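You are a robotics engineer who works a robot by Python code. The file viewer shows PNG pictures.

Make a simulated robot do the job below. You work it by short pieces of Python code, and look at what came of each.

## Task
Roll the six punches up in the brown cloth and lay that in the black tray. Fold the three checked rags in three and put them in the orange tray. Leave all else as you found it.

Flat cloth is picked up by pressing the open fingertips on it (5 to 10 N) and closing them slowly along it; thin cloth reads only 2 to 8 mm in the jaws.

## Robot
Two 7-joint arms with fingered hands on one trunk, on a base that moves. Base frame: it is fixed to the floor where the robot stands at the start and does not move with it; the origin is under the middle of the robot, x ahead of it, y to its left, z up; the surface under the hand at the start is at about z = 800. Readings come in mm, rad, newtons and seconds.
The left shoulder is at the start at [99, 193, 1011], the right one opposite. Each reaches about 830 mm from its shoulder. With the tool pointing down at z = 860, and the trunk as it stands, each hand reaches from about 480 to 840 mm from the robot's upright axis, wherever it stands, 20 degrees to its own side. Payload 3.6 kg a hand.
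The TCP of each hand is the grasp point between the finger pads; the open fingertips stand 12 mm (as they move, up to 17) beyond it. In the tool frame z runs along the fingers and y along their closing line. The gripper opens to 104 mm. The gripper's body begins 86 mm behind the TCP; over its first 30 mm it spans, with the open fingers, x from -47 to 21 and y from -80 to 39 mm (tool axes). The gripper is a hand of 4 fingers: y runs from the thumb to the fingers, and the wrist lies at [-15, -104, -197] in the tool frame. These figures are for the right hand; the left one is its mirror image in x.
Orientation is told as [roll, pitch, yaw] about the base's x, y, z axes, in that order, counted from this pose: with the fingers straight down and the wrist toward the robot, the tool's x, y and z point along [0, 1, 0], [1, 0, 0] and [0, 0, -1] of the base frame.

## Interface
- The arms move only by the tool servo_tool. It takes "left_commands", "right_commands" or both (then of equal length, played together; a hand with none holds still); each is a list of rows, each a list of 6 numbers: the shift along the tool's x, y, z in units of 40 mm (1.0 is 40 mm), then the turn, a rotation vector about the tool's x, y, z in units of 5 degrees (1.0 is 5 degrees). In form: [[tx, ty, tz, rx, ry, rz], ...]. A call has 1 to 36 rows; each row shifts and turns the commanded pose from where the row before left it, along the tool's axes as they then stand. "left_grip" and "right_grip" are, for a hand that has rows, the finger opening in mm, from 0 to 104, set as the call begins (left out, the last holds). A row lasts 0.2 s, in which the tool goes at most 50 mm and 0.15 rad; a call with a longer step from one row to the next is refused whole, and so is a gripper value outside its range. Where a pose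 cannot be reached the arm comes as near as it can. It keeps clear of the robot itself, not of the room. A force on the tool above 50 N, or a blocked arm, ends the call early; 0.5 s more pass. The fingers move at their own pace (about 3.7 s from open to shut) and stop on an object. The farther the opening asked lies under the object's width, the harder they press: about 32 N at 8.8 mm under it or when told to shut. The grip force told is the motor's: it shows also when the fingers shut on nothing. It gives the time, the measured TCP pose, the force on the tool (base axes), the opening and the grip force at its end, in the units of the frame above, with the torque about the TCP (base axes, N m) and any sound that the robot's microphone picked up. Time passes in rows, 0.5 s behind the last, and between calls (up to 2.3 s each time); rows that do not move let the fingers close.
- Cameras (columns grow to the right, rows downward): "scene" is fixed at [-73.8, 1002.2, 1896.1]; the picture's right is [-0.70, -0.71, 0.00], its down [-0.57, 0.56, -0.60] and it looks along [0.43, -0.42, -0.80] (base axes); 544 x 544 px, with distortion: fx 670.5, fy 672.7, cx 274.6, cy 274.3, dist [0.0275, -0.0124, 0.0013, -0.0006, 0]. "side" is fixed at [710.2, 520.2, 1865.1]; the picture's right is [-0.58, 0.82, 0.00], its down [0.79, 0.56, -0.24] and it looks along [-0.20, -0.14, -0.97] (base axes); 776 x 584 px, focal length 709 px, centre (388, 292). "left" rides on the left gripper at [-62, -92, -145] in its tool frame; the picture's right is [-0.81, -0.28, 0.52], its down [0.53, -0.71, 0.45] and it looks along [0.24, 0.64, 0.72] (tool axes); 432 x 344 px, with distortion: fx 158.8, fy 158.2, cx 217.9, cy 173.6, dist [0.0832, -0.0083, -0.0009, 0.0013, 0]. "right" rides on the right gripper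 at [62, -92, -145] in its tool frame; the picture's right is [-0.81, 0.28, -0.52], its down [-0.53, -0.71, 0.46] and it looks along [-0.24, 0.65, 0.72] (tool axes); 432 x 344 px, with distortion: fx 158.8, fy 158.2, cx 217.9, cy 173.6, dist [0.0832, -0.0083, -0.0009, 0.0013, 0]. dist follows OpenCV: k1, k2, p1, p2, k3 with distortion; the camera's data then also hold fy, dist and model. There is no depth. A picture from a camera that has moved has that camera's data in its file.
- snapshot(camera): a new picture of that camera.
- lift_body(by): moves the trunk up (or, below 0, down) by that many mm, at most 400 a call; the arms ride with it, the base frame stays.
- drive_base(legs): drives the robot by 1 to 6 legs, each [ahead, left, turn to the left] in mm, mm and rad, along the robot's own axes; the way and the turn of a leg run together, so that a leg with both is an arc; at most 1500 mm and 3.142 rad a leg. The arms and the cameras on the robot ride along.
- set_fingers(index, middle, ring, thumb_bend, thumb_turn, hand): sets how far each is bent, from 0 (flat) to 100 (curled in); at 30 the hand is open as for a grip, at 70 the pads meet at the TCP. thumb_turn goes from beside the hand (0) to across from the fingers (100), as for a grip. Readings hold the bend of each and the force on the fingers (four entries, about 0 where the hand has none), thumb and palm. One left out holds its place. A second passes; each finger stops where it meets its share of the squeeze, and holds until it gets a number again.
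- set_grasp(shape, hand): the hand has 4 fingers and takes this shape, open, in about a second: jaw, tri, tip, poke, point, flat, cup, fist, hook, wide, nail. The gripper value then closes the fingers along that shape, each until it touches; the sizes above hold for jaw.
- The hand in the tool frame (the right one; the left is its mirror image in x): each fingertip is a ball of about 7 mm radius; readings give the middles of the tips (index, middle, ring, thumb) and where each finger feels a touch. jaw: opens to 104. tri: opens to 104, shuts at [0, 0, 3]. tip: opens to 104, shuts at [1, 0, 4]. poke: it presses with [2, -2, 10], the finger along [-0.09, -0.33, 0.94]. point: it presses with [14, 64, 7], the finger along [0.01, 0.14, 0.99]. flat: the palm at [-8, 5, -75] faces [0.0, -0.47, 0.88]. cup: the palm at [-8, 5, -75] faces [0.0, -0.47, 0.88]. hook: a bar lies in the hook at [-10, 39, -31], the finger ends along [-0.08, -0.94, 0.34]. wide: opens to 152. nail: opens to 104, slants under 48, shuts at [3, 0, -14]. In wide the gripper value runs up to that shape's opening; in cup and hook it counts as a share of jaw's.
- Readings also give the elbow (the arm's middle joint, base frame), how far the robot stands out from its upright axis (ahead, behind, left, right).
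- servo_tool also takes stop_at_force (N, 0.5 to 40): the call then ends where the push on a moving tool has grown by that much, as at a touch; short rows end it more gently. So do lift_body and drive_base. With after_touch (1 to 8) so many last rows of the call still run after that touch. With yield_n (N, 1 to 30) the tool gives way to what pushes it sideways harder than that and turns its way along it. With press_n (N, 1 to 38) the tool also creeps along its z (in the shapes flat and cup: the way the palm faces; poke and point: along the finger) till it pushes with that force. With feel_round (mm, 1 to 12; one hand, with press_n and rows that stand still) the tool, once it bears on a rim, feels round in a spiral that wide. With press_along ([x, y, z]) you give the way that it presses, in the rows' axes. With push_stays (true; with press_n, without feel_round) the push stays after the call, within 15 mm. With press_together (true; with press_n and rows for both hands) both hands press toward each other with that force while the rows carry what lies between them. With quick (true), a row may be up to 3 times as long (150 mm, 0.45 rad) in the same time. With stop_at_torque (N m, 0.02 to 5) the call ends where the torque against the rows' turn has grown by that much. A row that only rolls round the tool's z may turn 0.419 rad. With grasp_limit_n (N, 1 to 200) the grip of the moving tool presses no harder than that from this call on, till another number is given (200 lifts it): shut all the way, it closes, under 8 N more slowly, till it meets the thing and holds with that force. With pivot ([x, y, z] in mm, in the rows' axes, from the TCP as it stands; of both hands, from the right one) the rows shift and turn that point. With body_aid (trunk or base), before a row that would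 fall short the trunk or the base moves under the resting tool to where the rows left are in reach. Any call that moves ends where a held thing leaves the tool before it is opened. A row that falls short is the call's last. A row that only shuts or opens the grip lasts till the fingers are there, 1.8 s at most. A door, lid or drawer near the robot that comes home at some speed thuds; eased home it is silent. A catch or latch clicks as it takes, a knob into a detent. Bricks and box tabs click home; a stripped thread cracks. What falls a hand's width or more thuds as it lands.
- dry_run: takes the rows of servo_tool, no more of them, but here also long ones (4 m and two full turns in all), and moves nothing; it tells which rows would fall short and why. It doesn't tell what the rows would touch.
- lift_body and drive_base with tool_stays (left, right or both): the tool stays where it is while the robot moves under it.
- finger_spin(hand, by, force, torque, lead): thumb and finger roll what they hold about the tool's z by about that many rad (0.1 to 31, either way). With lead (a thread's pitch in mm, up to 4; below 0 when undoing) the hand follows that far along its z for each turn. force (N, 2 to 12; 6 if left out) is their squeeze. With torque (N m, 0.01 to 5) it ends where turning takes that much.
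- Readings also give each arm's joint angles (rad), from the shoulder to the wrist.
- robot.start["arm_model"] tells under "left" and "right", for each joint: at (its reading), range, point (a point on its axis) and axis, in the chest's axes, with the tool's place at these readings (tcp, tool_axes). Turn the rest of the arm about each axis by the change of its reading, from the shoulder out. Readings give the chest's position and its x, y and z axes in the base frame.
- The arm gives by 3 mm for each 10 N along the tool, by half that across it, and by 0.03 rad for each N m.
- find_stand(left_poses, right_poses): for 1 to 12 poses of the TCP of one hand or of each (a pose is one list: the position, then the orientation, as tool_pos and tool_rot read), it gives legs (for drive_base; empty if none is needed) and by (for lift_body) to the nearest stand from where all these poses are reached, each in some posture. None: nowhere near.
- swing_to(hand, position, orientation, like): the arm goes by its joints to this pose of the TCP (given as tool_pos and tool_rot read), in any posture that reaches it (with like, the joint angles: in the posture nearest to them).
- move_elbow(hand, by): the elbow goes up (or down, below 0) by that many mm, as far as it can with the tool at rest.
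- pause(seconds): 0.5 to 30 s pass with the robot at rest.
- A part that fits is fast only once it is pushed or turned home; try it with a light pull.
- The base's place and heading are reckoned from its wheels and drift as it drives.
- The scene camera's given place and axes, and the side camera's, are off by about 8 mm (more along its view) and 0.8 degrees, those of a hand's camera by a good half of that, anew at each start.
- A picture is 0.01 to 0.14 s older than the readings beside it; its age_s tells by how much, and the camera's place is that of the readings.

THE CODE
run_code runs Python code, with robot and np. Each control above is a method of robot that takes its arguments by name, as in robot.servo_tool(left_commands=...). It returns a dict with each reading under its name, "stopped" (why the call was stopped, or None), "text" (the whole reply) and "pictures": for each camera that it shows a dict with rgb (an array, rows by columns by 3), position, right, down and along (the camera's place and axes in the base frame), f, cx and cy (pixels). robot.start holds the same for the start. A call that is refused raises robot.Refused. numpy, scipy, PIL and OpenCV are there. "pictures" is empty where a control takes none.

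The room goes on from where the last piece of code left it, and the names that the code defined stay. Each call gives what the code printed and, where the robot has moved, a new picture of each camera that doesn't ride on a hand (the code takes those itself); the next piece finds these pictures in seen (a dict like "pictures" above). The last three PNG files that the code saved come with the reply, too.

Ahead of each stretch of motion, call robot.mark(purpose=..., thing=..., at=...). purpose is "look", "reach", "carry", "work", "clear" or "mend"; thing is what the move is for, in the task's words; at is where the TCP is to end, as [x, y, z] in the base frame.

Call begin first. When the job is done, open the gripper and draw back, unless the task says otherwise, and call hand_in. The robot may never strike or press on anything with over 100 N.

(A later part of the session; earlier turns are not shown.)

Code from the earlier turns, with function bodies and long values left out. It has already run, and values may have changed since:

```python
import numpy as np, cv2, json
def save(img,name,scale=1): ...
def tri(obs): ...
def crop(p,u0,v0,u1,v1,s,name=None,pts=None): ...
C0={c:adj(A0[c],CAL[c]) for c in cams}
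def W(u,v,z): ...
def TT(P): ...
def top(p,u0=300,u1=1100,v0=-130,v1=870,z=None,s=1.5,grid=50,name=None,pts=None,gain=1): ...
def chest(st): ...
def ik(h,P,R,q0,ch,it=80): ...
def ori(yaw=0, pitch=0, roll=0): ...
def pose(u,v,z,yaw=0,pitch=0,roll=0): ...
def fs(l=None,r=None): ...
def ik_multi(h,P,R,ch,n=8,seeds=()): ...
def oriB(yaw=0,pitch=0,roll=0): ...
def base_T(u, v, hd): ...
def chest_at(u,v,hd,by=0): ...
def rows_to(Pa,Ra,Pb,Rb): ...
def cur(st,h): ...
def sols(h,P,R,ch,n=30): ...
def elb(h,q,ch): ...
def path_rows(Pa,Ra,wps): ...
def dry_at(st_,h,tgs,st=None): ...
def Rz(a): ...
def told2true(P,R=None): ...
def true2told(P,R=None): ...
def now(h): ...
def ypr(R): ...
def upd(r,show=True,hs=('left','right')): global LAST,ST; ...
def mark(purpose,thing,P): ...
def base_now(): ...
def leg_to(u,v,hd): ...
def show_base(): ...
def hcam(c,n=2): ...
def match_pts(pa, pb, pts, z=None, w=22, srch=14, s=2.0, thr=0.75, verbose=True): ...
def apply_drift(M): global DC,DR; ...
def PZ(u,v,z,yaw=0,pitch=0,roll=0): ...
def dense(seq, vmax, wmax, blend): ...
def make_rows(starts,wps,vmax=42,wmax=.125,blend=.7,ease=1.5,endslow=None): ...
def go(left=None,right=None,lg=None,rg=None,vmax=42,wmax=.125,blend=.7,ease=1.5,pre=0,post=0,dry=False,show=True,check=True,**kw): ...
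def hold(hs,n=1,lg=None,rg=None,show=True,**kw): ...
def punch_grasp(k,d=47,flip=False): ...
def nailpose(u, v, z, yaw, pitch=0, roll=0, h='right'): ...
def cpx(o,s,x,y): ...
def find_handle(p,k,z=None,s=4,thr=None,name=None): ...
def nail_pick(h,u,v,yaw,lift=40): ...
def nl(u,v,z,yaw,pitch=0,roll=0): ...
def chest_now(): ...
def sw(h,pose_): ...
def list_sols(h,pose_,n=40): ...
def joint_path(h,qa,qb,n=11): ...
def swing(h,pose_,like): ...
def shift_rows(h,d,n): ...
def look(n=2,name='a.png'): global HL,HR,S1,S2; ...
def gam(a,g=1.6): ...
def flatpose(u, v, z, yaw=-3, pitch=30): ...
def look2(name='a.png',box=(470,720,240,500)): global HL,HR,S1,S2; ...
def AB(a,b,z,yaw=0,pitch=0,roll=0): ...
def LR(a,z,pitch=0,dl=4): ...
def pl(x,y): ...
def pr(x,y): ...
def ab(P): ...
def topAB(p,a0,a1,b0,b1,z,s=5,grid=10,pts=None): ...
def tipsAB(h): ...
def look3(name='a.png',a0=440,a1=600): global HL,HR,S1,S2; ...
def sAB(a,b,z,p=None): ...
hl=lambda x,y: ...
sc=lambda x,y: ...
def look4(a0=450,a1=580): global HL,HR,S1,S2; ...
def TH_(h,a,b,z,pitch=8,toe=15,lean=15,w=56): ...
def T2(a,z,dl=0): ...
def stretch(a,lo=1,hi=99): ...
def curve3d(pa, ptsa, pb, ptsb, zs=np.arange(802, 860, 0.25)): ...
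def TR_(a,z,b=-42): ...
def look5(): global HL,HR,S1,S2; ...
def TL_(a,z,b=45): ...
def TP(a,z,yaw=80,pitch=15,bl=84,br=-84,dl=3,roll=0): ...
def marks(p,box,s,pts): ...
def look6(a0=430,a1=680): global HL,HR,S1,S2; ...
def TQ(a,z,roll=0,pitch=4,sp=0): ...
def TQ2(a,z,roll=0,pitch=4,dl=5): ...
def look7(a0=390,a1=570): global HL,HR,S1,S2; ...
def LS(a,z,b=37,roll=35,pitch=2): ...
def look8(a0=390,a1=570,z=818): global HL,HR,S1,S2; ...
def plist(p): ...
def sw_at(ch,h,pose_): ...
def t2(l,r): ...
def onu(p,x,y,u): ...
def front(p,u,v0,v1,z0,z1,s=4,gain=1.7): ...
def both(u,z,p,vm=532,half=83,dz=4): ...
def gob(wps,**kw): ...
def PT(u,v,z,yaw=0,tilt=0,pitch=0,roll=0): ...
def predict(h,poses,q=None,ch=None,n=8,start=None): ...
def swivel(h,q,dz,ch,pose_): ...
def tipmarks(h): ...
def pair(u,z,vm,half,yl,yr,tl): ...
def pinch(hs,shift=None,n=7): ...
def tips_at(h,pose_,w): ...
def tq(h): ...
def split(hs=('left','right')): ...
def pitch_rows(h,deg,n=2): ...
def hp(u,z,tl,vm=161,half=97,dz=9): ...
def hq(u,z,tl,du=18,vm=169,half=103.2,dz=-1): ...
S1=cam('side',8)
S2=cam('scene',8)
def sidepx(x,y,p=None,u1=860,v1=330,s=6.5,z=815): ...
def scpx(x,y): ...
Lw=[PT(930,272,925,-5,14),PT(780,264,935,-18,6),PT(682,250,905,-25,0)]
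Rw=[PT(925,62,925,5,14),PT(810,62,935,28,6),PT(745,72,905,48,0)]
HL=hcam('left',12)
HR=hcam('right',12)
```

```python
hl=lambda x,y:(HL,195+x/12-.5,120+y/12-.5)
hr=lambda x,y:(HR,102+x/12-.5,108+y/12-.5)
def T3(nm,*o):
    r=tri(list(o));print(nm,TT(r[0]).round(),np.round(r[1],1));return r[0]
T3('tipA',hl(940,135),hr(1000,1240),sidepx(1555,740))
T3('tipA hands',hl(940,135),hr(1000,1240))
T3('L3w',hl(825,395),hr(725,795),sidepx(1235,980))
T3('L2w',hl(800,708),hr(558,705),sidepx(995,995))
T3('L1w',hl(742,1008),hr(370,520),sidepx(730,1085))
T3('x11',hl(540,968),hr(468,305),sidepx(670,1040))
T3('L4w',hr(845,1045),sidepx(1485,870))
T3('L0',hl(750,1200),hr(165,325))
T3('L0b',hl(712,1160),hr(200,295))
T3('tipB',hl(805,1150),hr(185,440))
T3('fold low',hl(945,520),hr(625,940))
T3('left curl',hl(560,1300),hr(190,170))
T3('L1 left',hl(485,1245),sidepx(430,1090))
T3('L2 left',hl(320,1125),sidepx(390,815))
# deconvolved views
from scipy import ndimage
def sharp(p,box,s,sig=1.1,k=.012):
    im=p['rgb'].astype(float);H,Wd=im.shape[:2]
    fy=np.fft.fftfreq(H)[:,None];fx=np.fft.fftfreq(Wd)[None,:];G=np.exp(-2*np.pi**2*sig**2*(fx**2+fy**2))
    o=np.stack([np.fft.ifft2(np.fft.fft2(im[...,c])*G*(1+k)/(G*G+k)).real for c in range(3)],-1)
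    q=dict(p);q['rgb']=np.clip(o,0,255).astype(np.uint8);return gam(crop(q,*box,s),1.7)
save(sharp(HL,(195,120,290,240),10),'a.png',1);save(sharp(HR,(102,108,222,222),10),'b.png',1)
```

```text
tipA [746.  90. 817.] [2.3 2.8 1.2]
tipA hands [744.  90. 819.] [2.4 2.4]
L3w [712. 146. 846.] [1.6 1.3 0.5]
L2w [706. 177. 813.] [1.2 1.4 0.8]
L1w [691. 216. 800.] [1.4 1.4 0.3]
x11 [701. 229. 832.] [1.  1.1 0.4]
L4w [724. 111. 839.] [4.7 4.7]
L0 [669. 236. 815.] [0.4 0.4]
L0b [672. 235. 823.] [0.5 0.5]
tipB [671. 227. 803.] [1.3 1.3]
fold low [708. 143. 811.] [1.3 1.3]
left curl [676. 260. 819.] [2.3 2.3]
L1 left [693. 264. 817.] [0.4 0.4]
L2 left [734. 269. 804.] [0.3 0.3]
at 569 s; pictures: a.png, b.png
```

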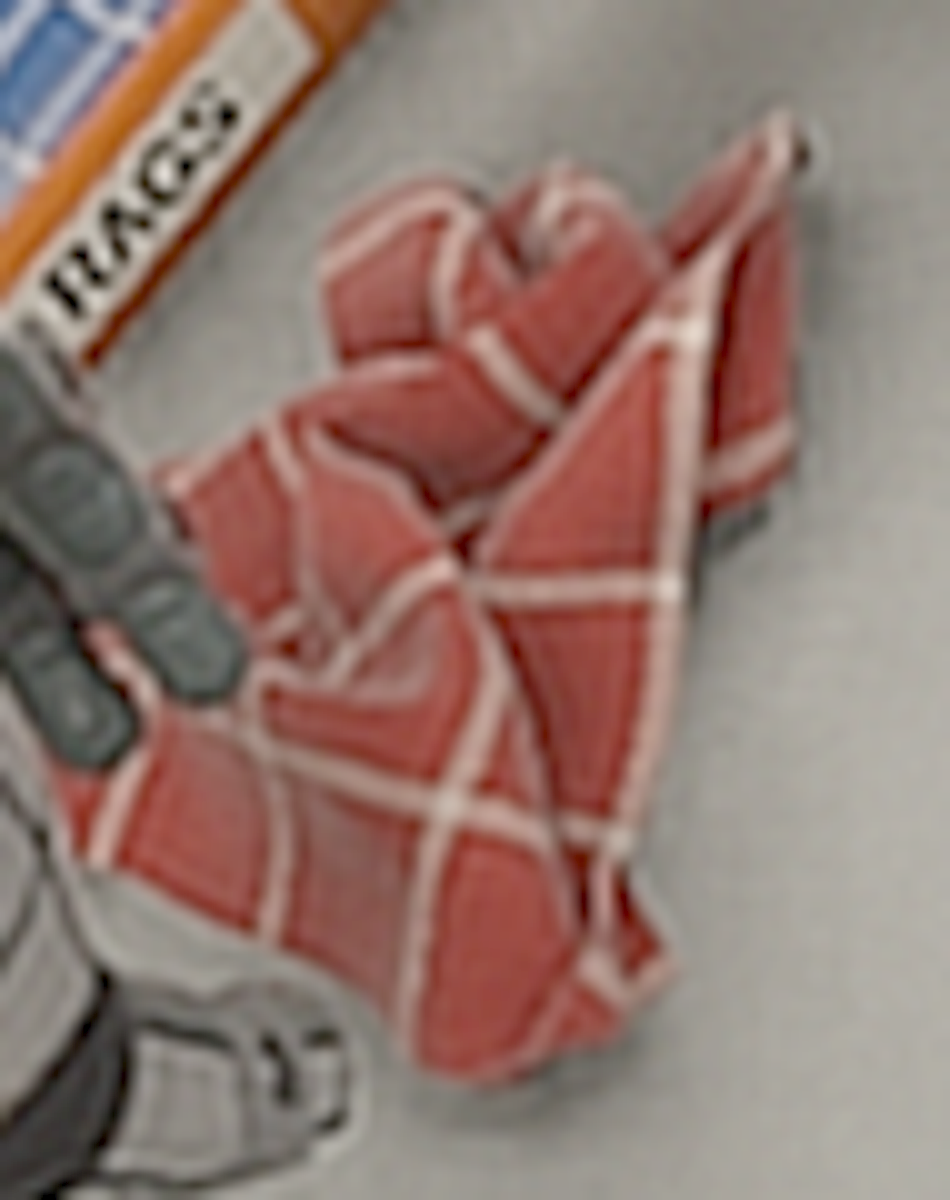

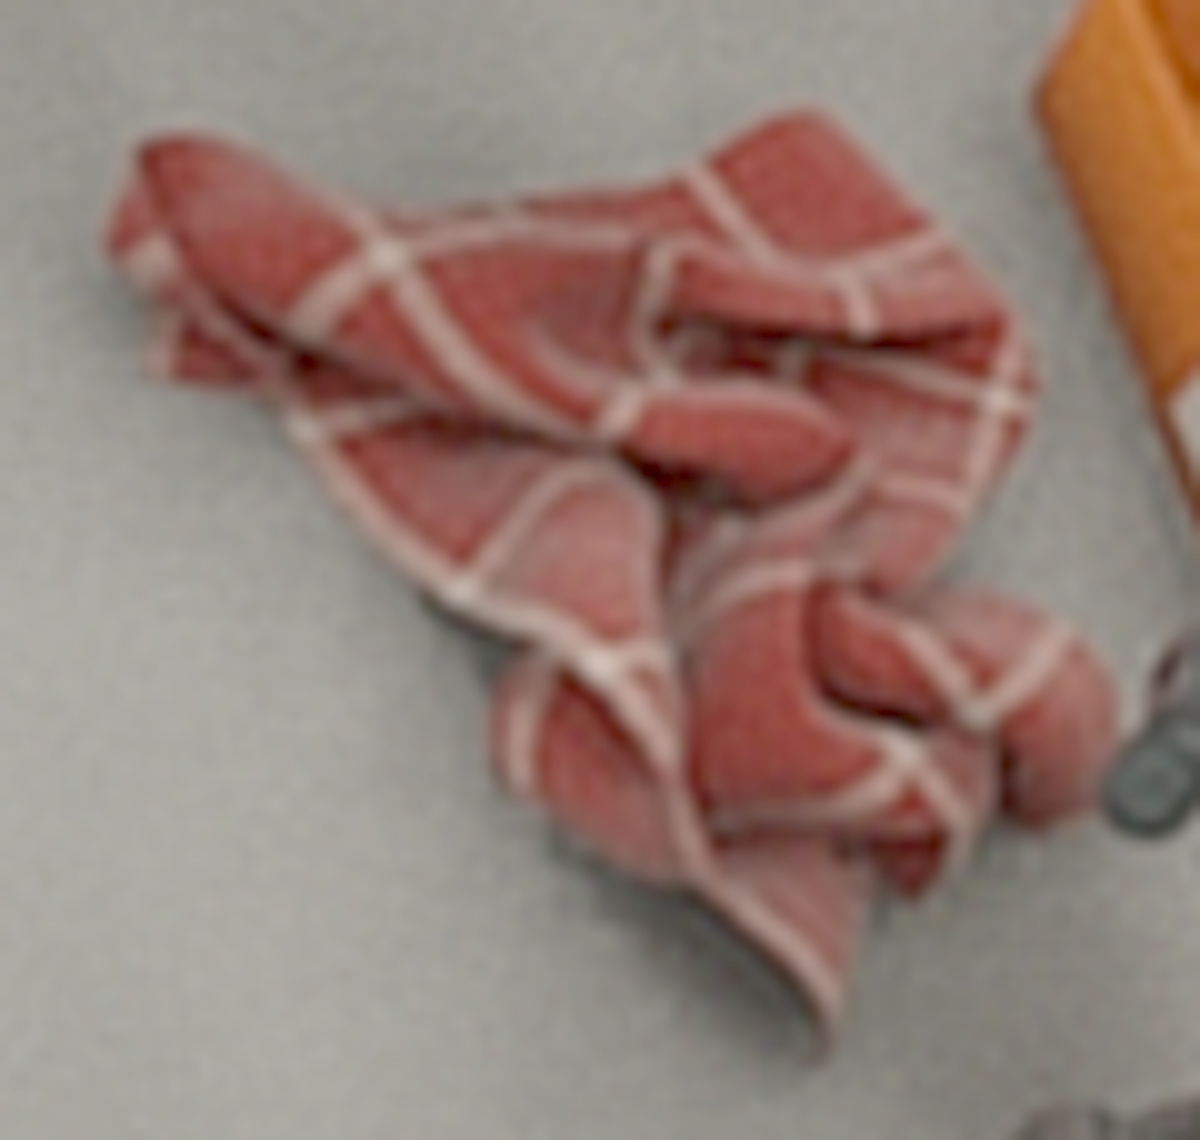

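```python
T3('X',hr(1085,905),sidepx(1330,635),hl(665,245))
T3('X2',hr(1150,1000),sidepx(1385,560))
T3('border',hr(1050,1035),sidepx(1395,645))
T3('ridge near',hr(845,985),sidepx(1275,875))
def tips3(h,P,w):
    sg=-1 if h=='left' else 1;y=w/2+7.5
    T=np.array([[5.5*sg,y,4],[-11.5*sg,y,5],[-28*sg,y,1],[0,-y,3]]);return P[0]+T@P[1].T
PL=PZ(675,246,816,-12,0.3);PR=PZ(742,97,816,48,0.3)
pts=[TT(x)[:2] for x in np.r_[tips3('left',PL,24),tips3('right',PR,24)]]+[(675,246),(742,97)]
save(top(C0['side'],640,860,60,330,z=818,s=6.5,grid=20,gain=1.6,pts=pts),'a.png',1)
print(np.round(pts))
predict('left',[PL,PT(690,270,1090,-45,10),PT(860,275,1080,-45,15),PT(610,275,822,-45,0)]);predict('right',[PR,PT(700,55,1090,45,10),PT(860,55,1080,45,15),PT(610,55,822,45,0)]);
```

```text
X [763. 130. 834.] [1.5 0.4 1.2]
X2 [774. 118. 821.] [0.1 0.1]
border [760. 116. 816.] [1. 1.]
ridge near [728. 132. 816.] [4. 4.]
[[693. 237.]
 [696. 253.]
 [700. 269.]
 [656. 250.]
 [751. 115.]
 [764. 104.]
 [776.  93.]
 [729.  83.]
 [675. 246.]
 [742.  97.]]
  left [675. 246. 816.] err 0.0 0.0 elb [ 525.  568. 1016.] sw 308 [ 2.08  0.77 -1.56  2.27  0.83 -1.4   1.35]
  left [ 690.  270. 1090.] err 0.0 0.0 elb [ 494.  586. 1131.] sw 387 [ 2.54  0.84 -1.2   1.95  1.63 -1.38  0.38]
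  left [ 860.  275. 1080.] err 0.0 0.0 elb [ 548.  520. 1120.] sw 511 [ 2.44  0.58 -1.26  1.32  1.52 -1.21 -0.07]
  left [610. 275. 822.] err 0.0 0.0 elb [ 452.  633. 1016.] sw 266 [ 2.01  1.08 -1.48  2.43  1.09 -1.05  0.65]
  right [742.  97. 816.] err 0.2 0.001 elb [ 514. -224. 1048.] sw 403 [ 2.23  0.83 -1.72  1.88  1.39 -0.82  0.29]
  right [ 700.   55. 1090.] err 0.0 0.0 elb [ 460. -249. 1151.] sw 395 [ 2.72  0.94 -1.45  1.91  1.76 -1.25  0.25]
  right [ 860.   55. 1080.] err 0.0 0.0 elb [ 528. -181. 1143.] sw 511 [ 2.57  0.65 -1.48  1.31  1.7  -1.1  -0.13]
  right [610.  55. 822.] err 0.0 0.0 elb [ 428. -291. 1049.] sw 267 [ 2.26  1.18 -1.75  2.42  1.16 -0.91  0.59]
at 569 s; pictures: a.png
```

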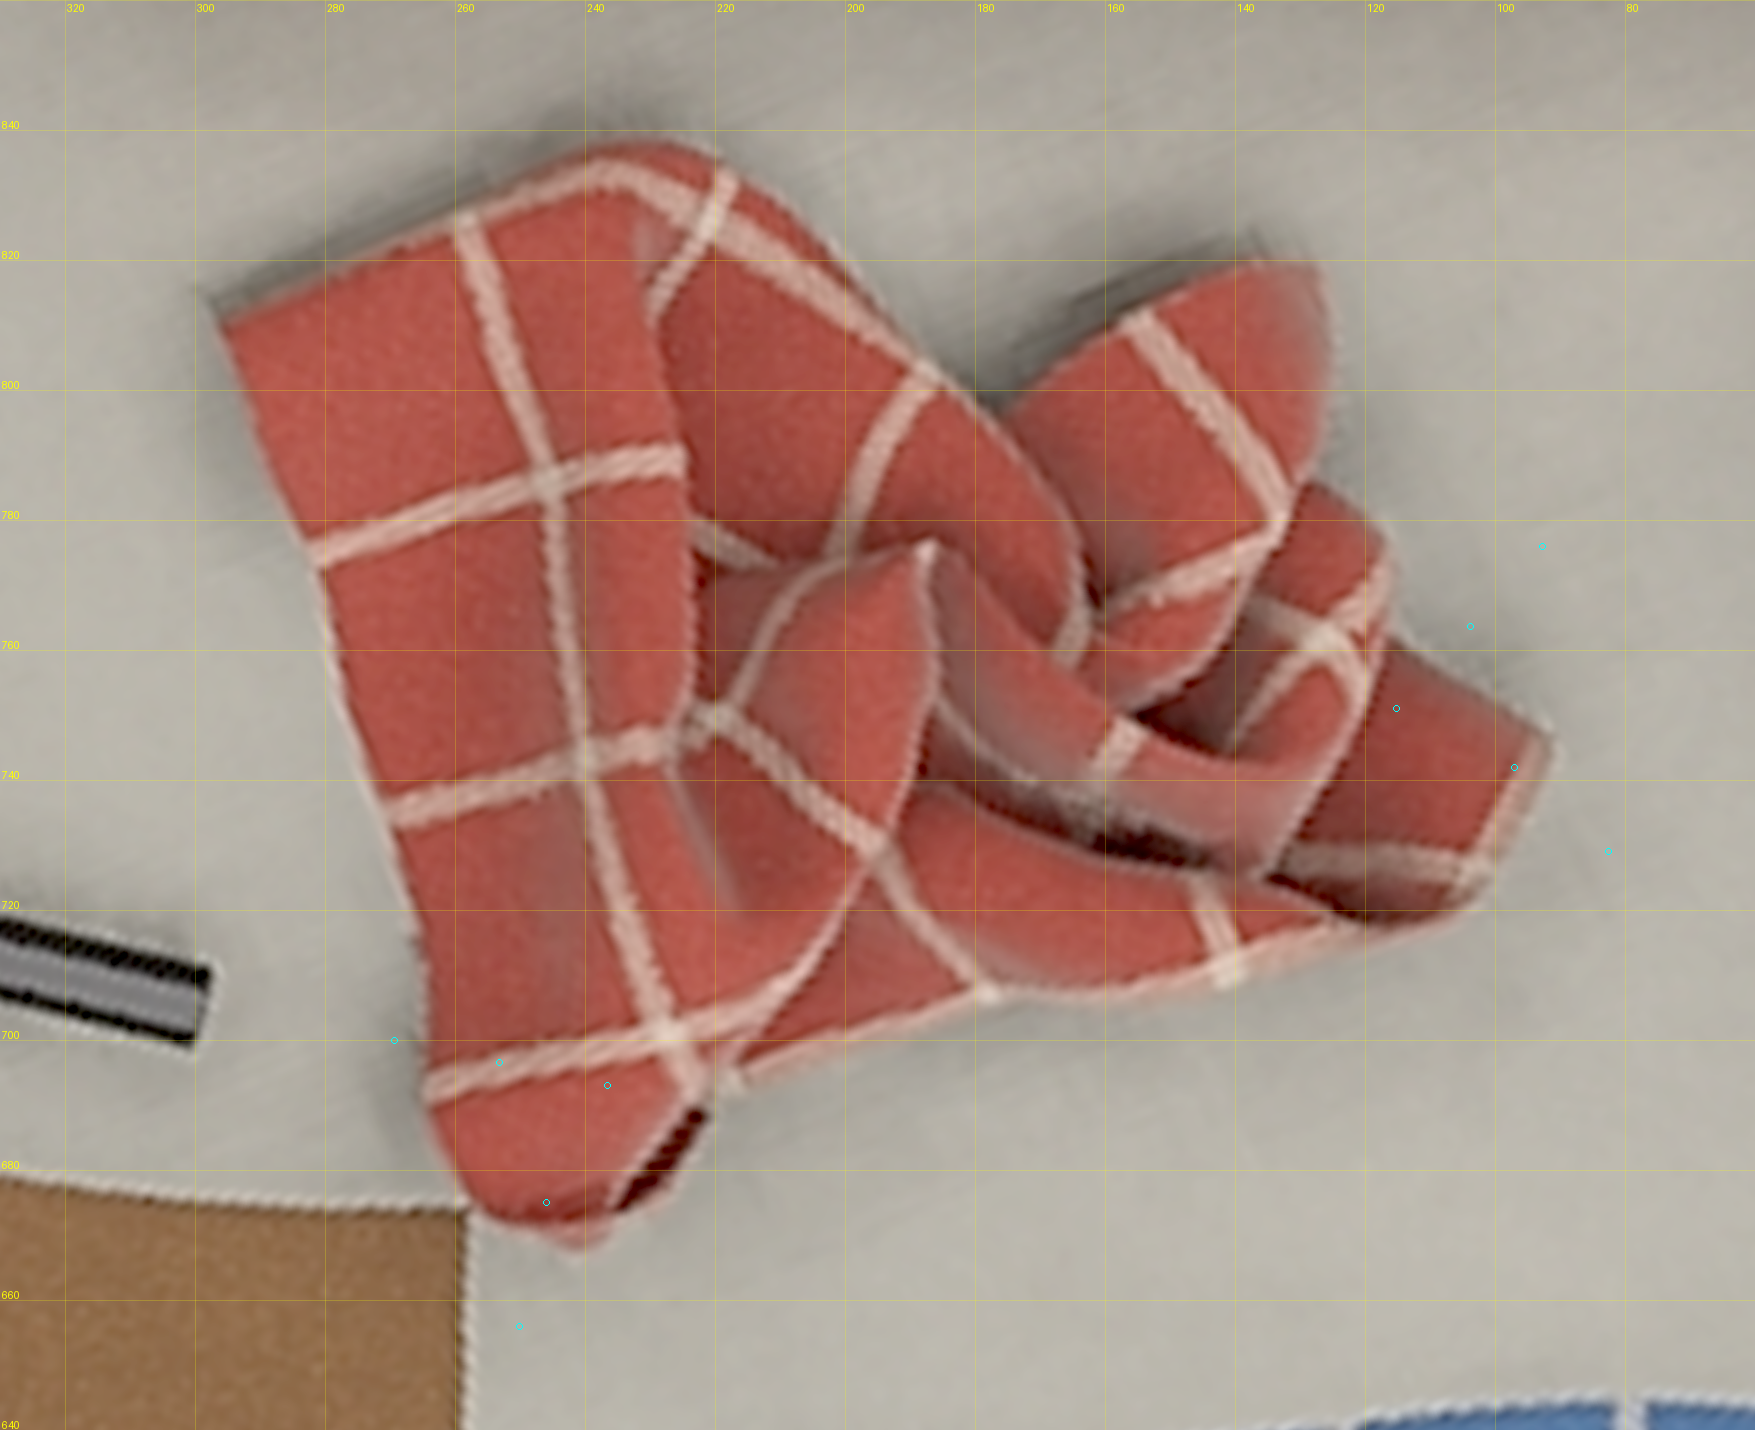

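```python
PL=PZ(675,246,817,-12,0.3);PR=PZ(743,96,816,48,0.3)
mark('reach','red checked rag',PL[0])
go([PZ(676,246,860,-13,0.3),PL],[PZ(743,94,860,48,0.3),PR],lg=25,rg=25,vmax=26)
hold(['left','right'],4,press_n=6)
look(2)
```

```text
t 571.0 stopped: None
  left uvz [675.2 245.4 817.5] ypr [-12.1   0.1  -0.2] w 23.1 g 0.1 F [-0.7 -0.5  0.8] ff [0.0, 0.1, 0.0, 0.0, 0.1, 0.0] elb [ 525.  567. 1019.] q [2.093, 0.771, -1.567, 2.265, 0.845, -1.393, 1.344]
  right uvz [743.9  96.5 816.8] ypr [47.9  0.4  0.1] w 23.7 g 0.1 F [-0.4 -0.2  0.3] ff [0.1, 0.1, 0.1, 0.0, 0.1, 0.1] elb [ 514. -224. 1048.] q [2.231, 0.826, -1.716, 1.869, 1.391, -0.815, 0.283]
  extra {"left joints allow a turn about the tool's z of": [4.014, -1.745], "right joints allow a turn about the tool's z of": [2.793, -2.967]}
t 572.4 stopped: None
  left uvz [675.1 245.4 815.3] ypr [-12.1   0.4  -0.2] w 23.9 g 0.0 F [-0.6 -0.9  5.3] ff [0.0, 0.0, 0.0, 0.1, 0.1, 0.0] elb [ 525.  568. 1017.] q [2.084, 0.775, -1.571, 2.267, 0.829, -1.388, 1.346]
  right uvz [744.   96.7 812.8] ypr [47.9  0.6  0. ] w 24.8 g 0.1 F [-0.4 -0.9  6.9] ff [0.0, 0.0, 0.0, 0.0, 4.2, 0.1] elb [ 515. -224. 1045.] q [2.22, 0.826, -1.716, 1.868, 1.377, -0.806, 0.284]
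  extra {'left_mean force': [-0.13, -1.03, 3.38], 'right_mean force': [-0.18, -0.68, 4.14], 'right_touch': [None, None, None, [2.9, -24.2, 12.6]], "left joints allow a turn about the tool's z of": [4.014, -1.745], "right joints allow a turn about the tool's z of": [2.793, -2.967]}
at 573 s; pictures: scene, side, a.png
```

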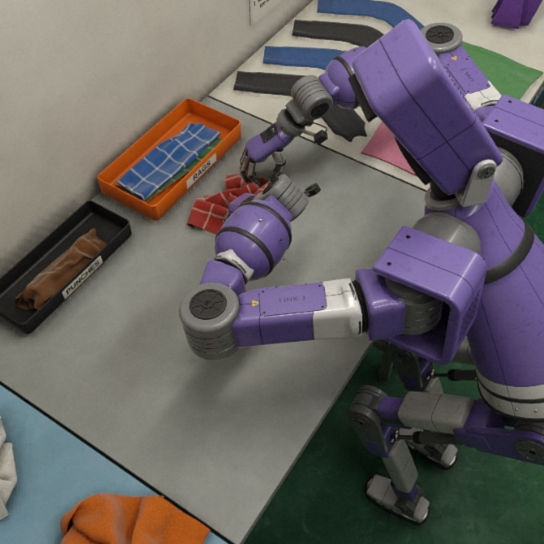

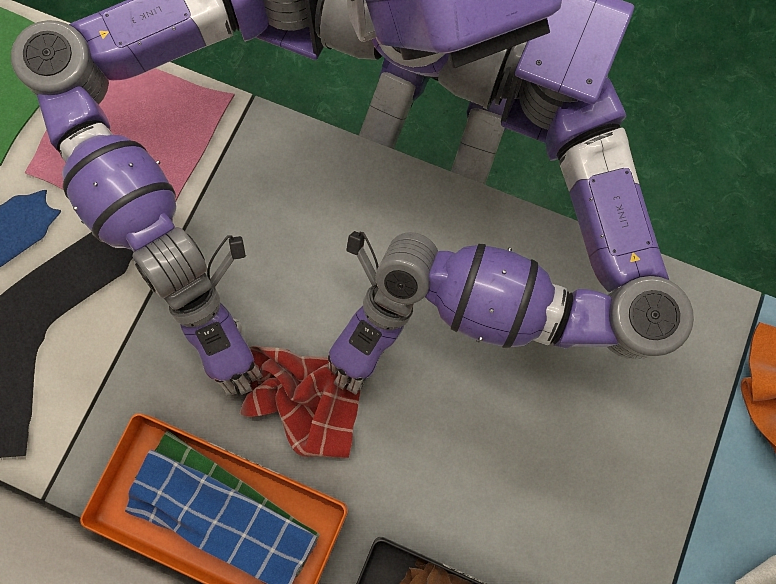

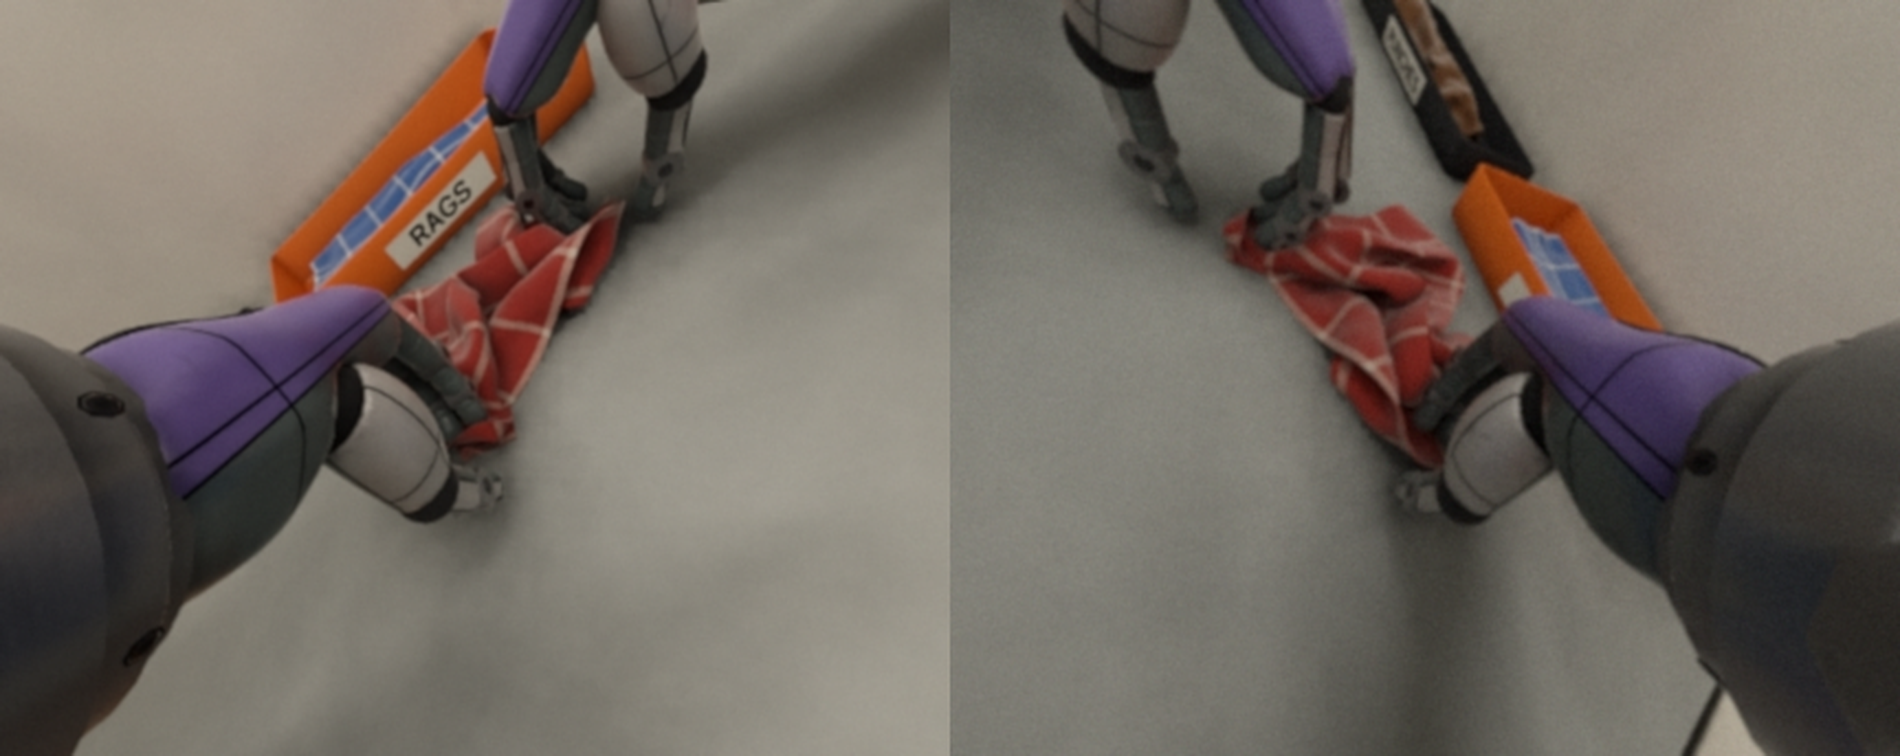

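```python
hold(['left','right'],8,lg=0,rg=0,press_n=5,grasp_limit_n=14)
look(3)
save(np.hstack([sharp(HL,(170,150,270,240),8),sharp(HR,(160,150,260,240),8)]),'b.png',1)
save(np.hstack([sharp(HL,(220,60,320,150),8),sharp(HR,(80,60,180,150),8)]),'c.png',1)
```

```text
t 575.8 stopped: None
  left uvz [675.4 245.5 815.7] ypr [-12.1   0.2  -0.2] w 0.0 g 13.7 F [-0.7 -0.5  4.4] ff [0.1, 0.0, 0.1, 0.0, 0.0, 0.0] elb [ 525.  567. 1017.] q [2.084, 0.773, -1.567, 2.264, 0.836, -1.389, 1.342]
  right uvz [743.7  97.1 813. ] ypr [47.9  0.5  0.1] w 0.0 g 13.5 F [-0.8  0.9  3.6] ff [0.0, 0.0, 0.0, 0.1, 2.7, 0.1] elb [ 515. -224. 1045.] q [2.218, 0.824, -1.714, 1.868, 1.381, -0.81, 0.284]
  extra {'left_mean force': [-0.25, -0.75, 4.86], 'right_mean force': [-1.52, 0.25, 4.96], 'right_touch': [None, None, None, [-0.3, -10.9, 11.4]], "left joints allow a turn about the tool's z of": [4.014, -1.745], "right joints allow a turn about the tool's z of": [2.793, -2.967]}
at 576 s; pictures: scene, side, a.png, b.png, c.png
```

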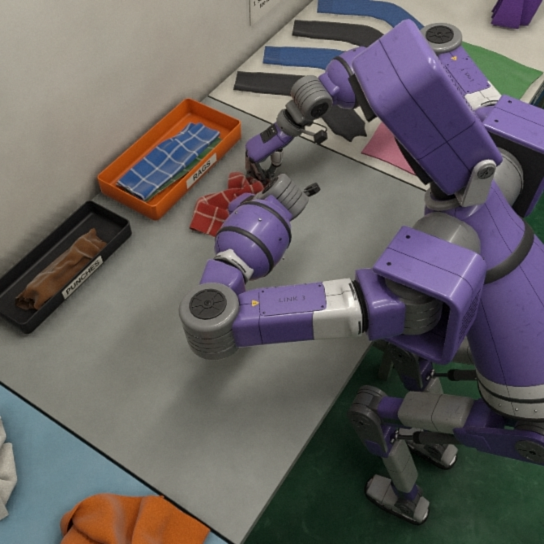

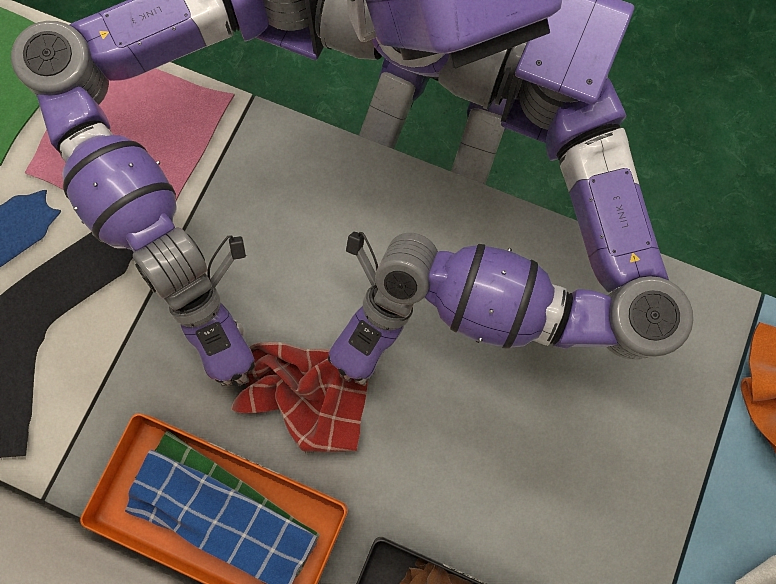

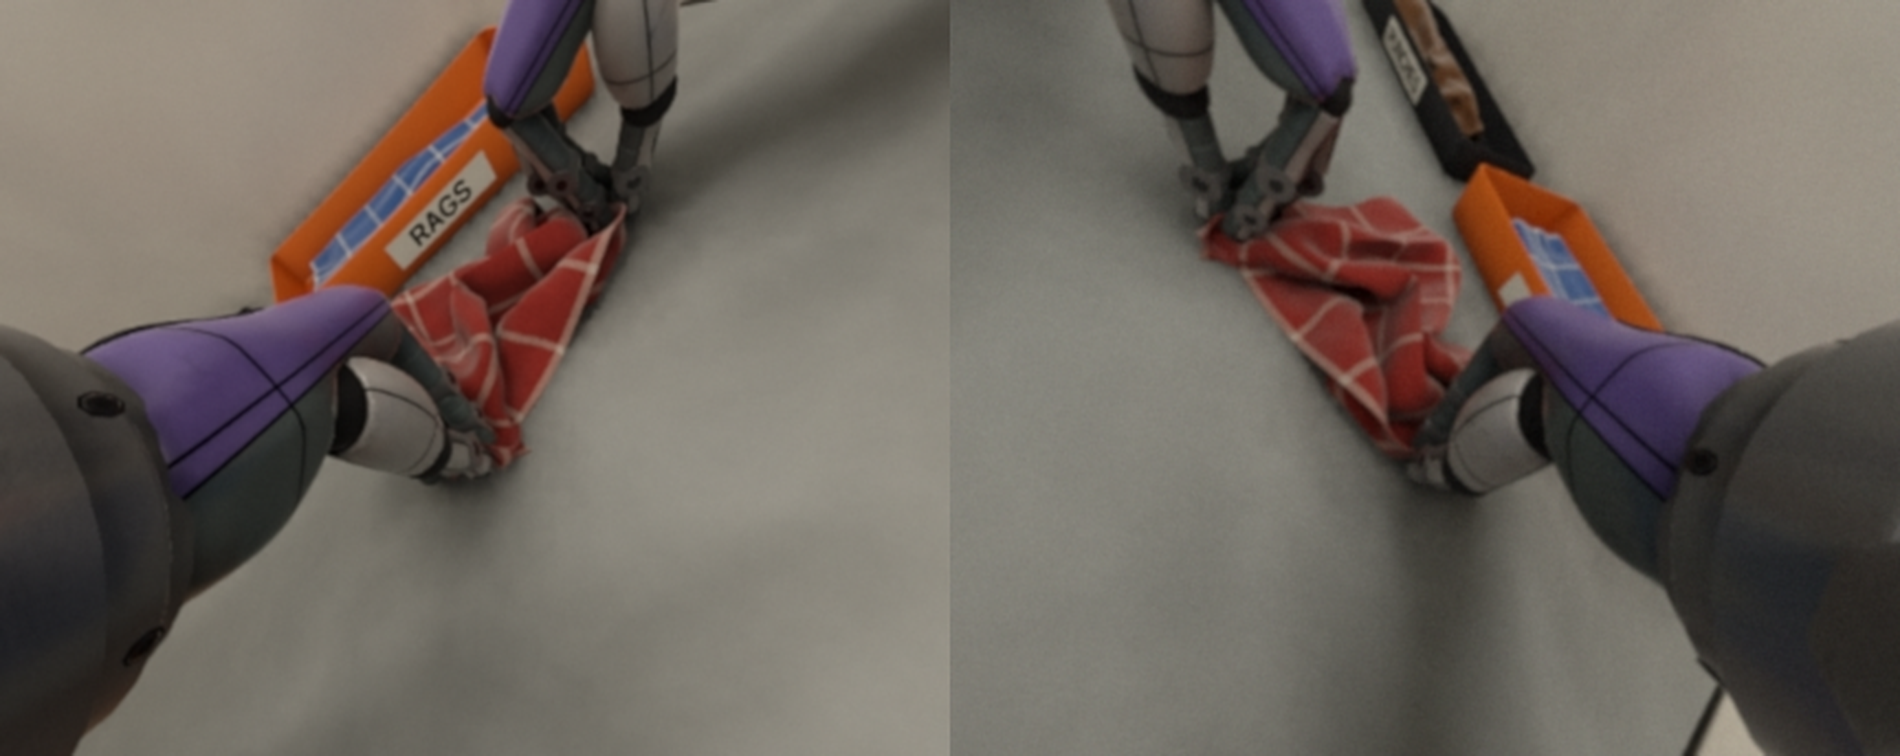

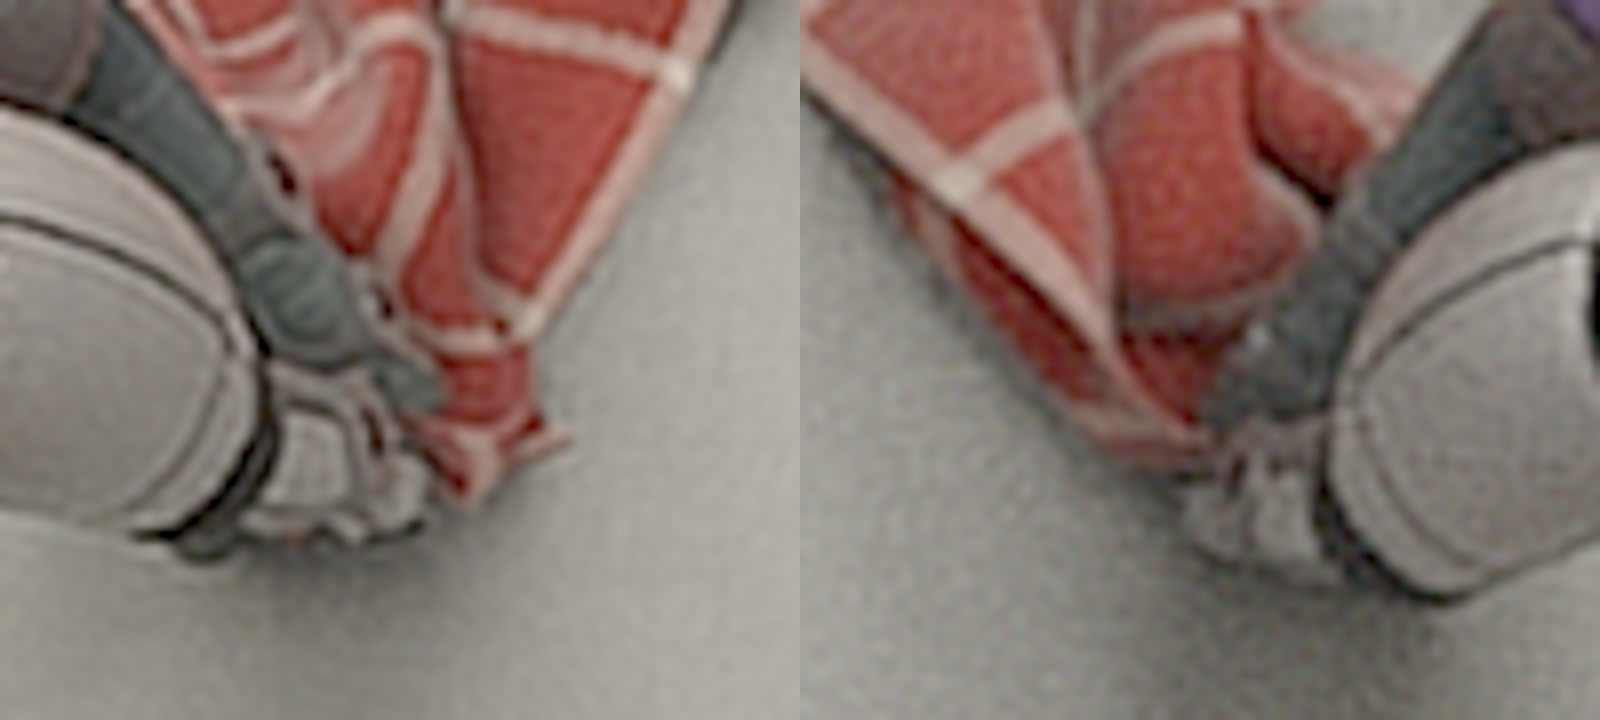

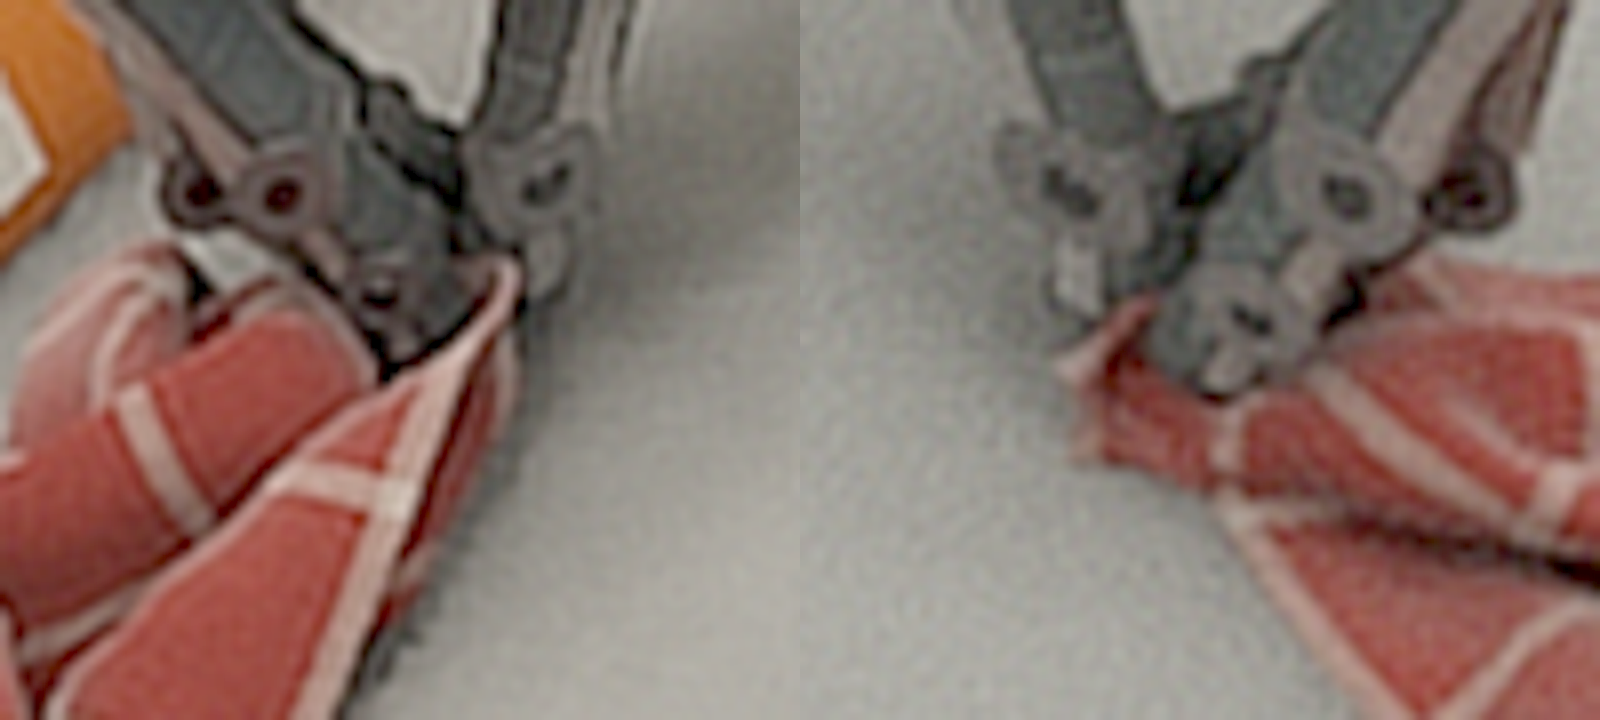

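```python
Lw=[PT(682,248,880,-16,0),PT(740,262,1000,-28,6),PT(800,272,1105,-36,12)]
Rw=[PT(742,96,878,44,0),PT(768,98,1000,30,6),PT(800,100,1105,20,12)]
mark('work','red checked rag',Lw[-1][0])
go(Lw,Rw,vmax=30,ease=2,post=2)
look(2)
save(gam(crop(S1,150,250,420,500,5),1.4),'b.png',1)
save(gam(crop(S2,130,30,330,260,5),1.4),'c.png',1)
```

```text
t 578.9 stopped: None
  left uvz [ 799.6  271.6 1102.3] ypr [-36.4   9.4   7.1] w 0.0 g 14.0 F [-0.9 -0.4 -0.3] ff [0.1, 0.0, 0.0, 0.0, 0.1, 0.1] elb [ 530.  541. 1135.] q [2.512, 0.663, -1.257, 1.562, 1.475, -1.337, 0.291]
  right uvz [ 800.   100.4 1103.2] ypr [20.8 11.3 -4.6] w 0.0 g 14.1 F [-1.  -0.2 -0.5] ff [0.0, 0.0, 0.0, 0.0, 0.0, 0.0] elb [ 521. -174. 1169.] q [2.663, 0.627, -1.47, 1.627, 1.393, -1.306, 0.686]
  extra {'left_mean force': [-0.77, -0.52, -0.15], 'right_mean force': [-0.86, -0.52, -0.54], "left joints allow a turn about the tool's z of": [1.396, -2.443], "right joints allow a turn about the tool's z of": [2.094, -1.745]}
at 582 s; pictures: scene, side, a.png, b.png, c.png
```

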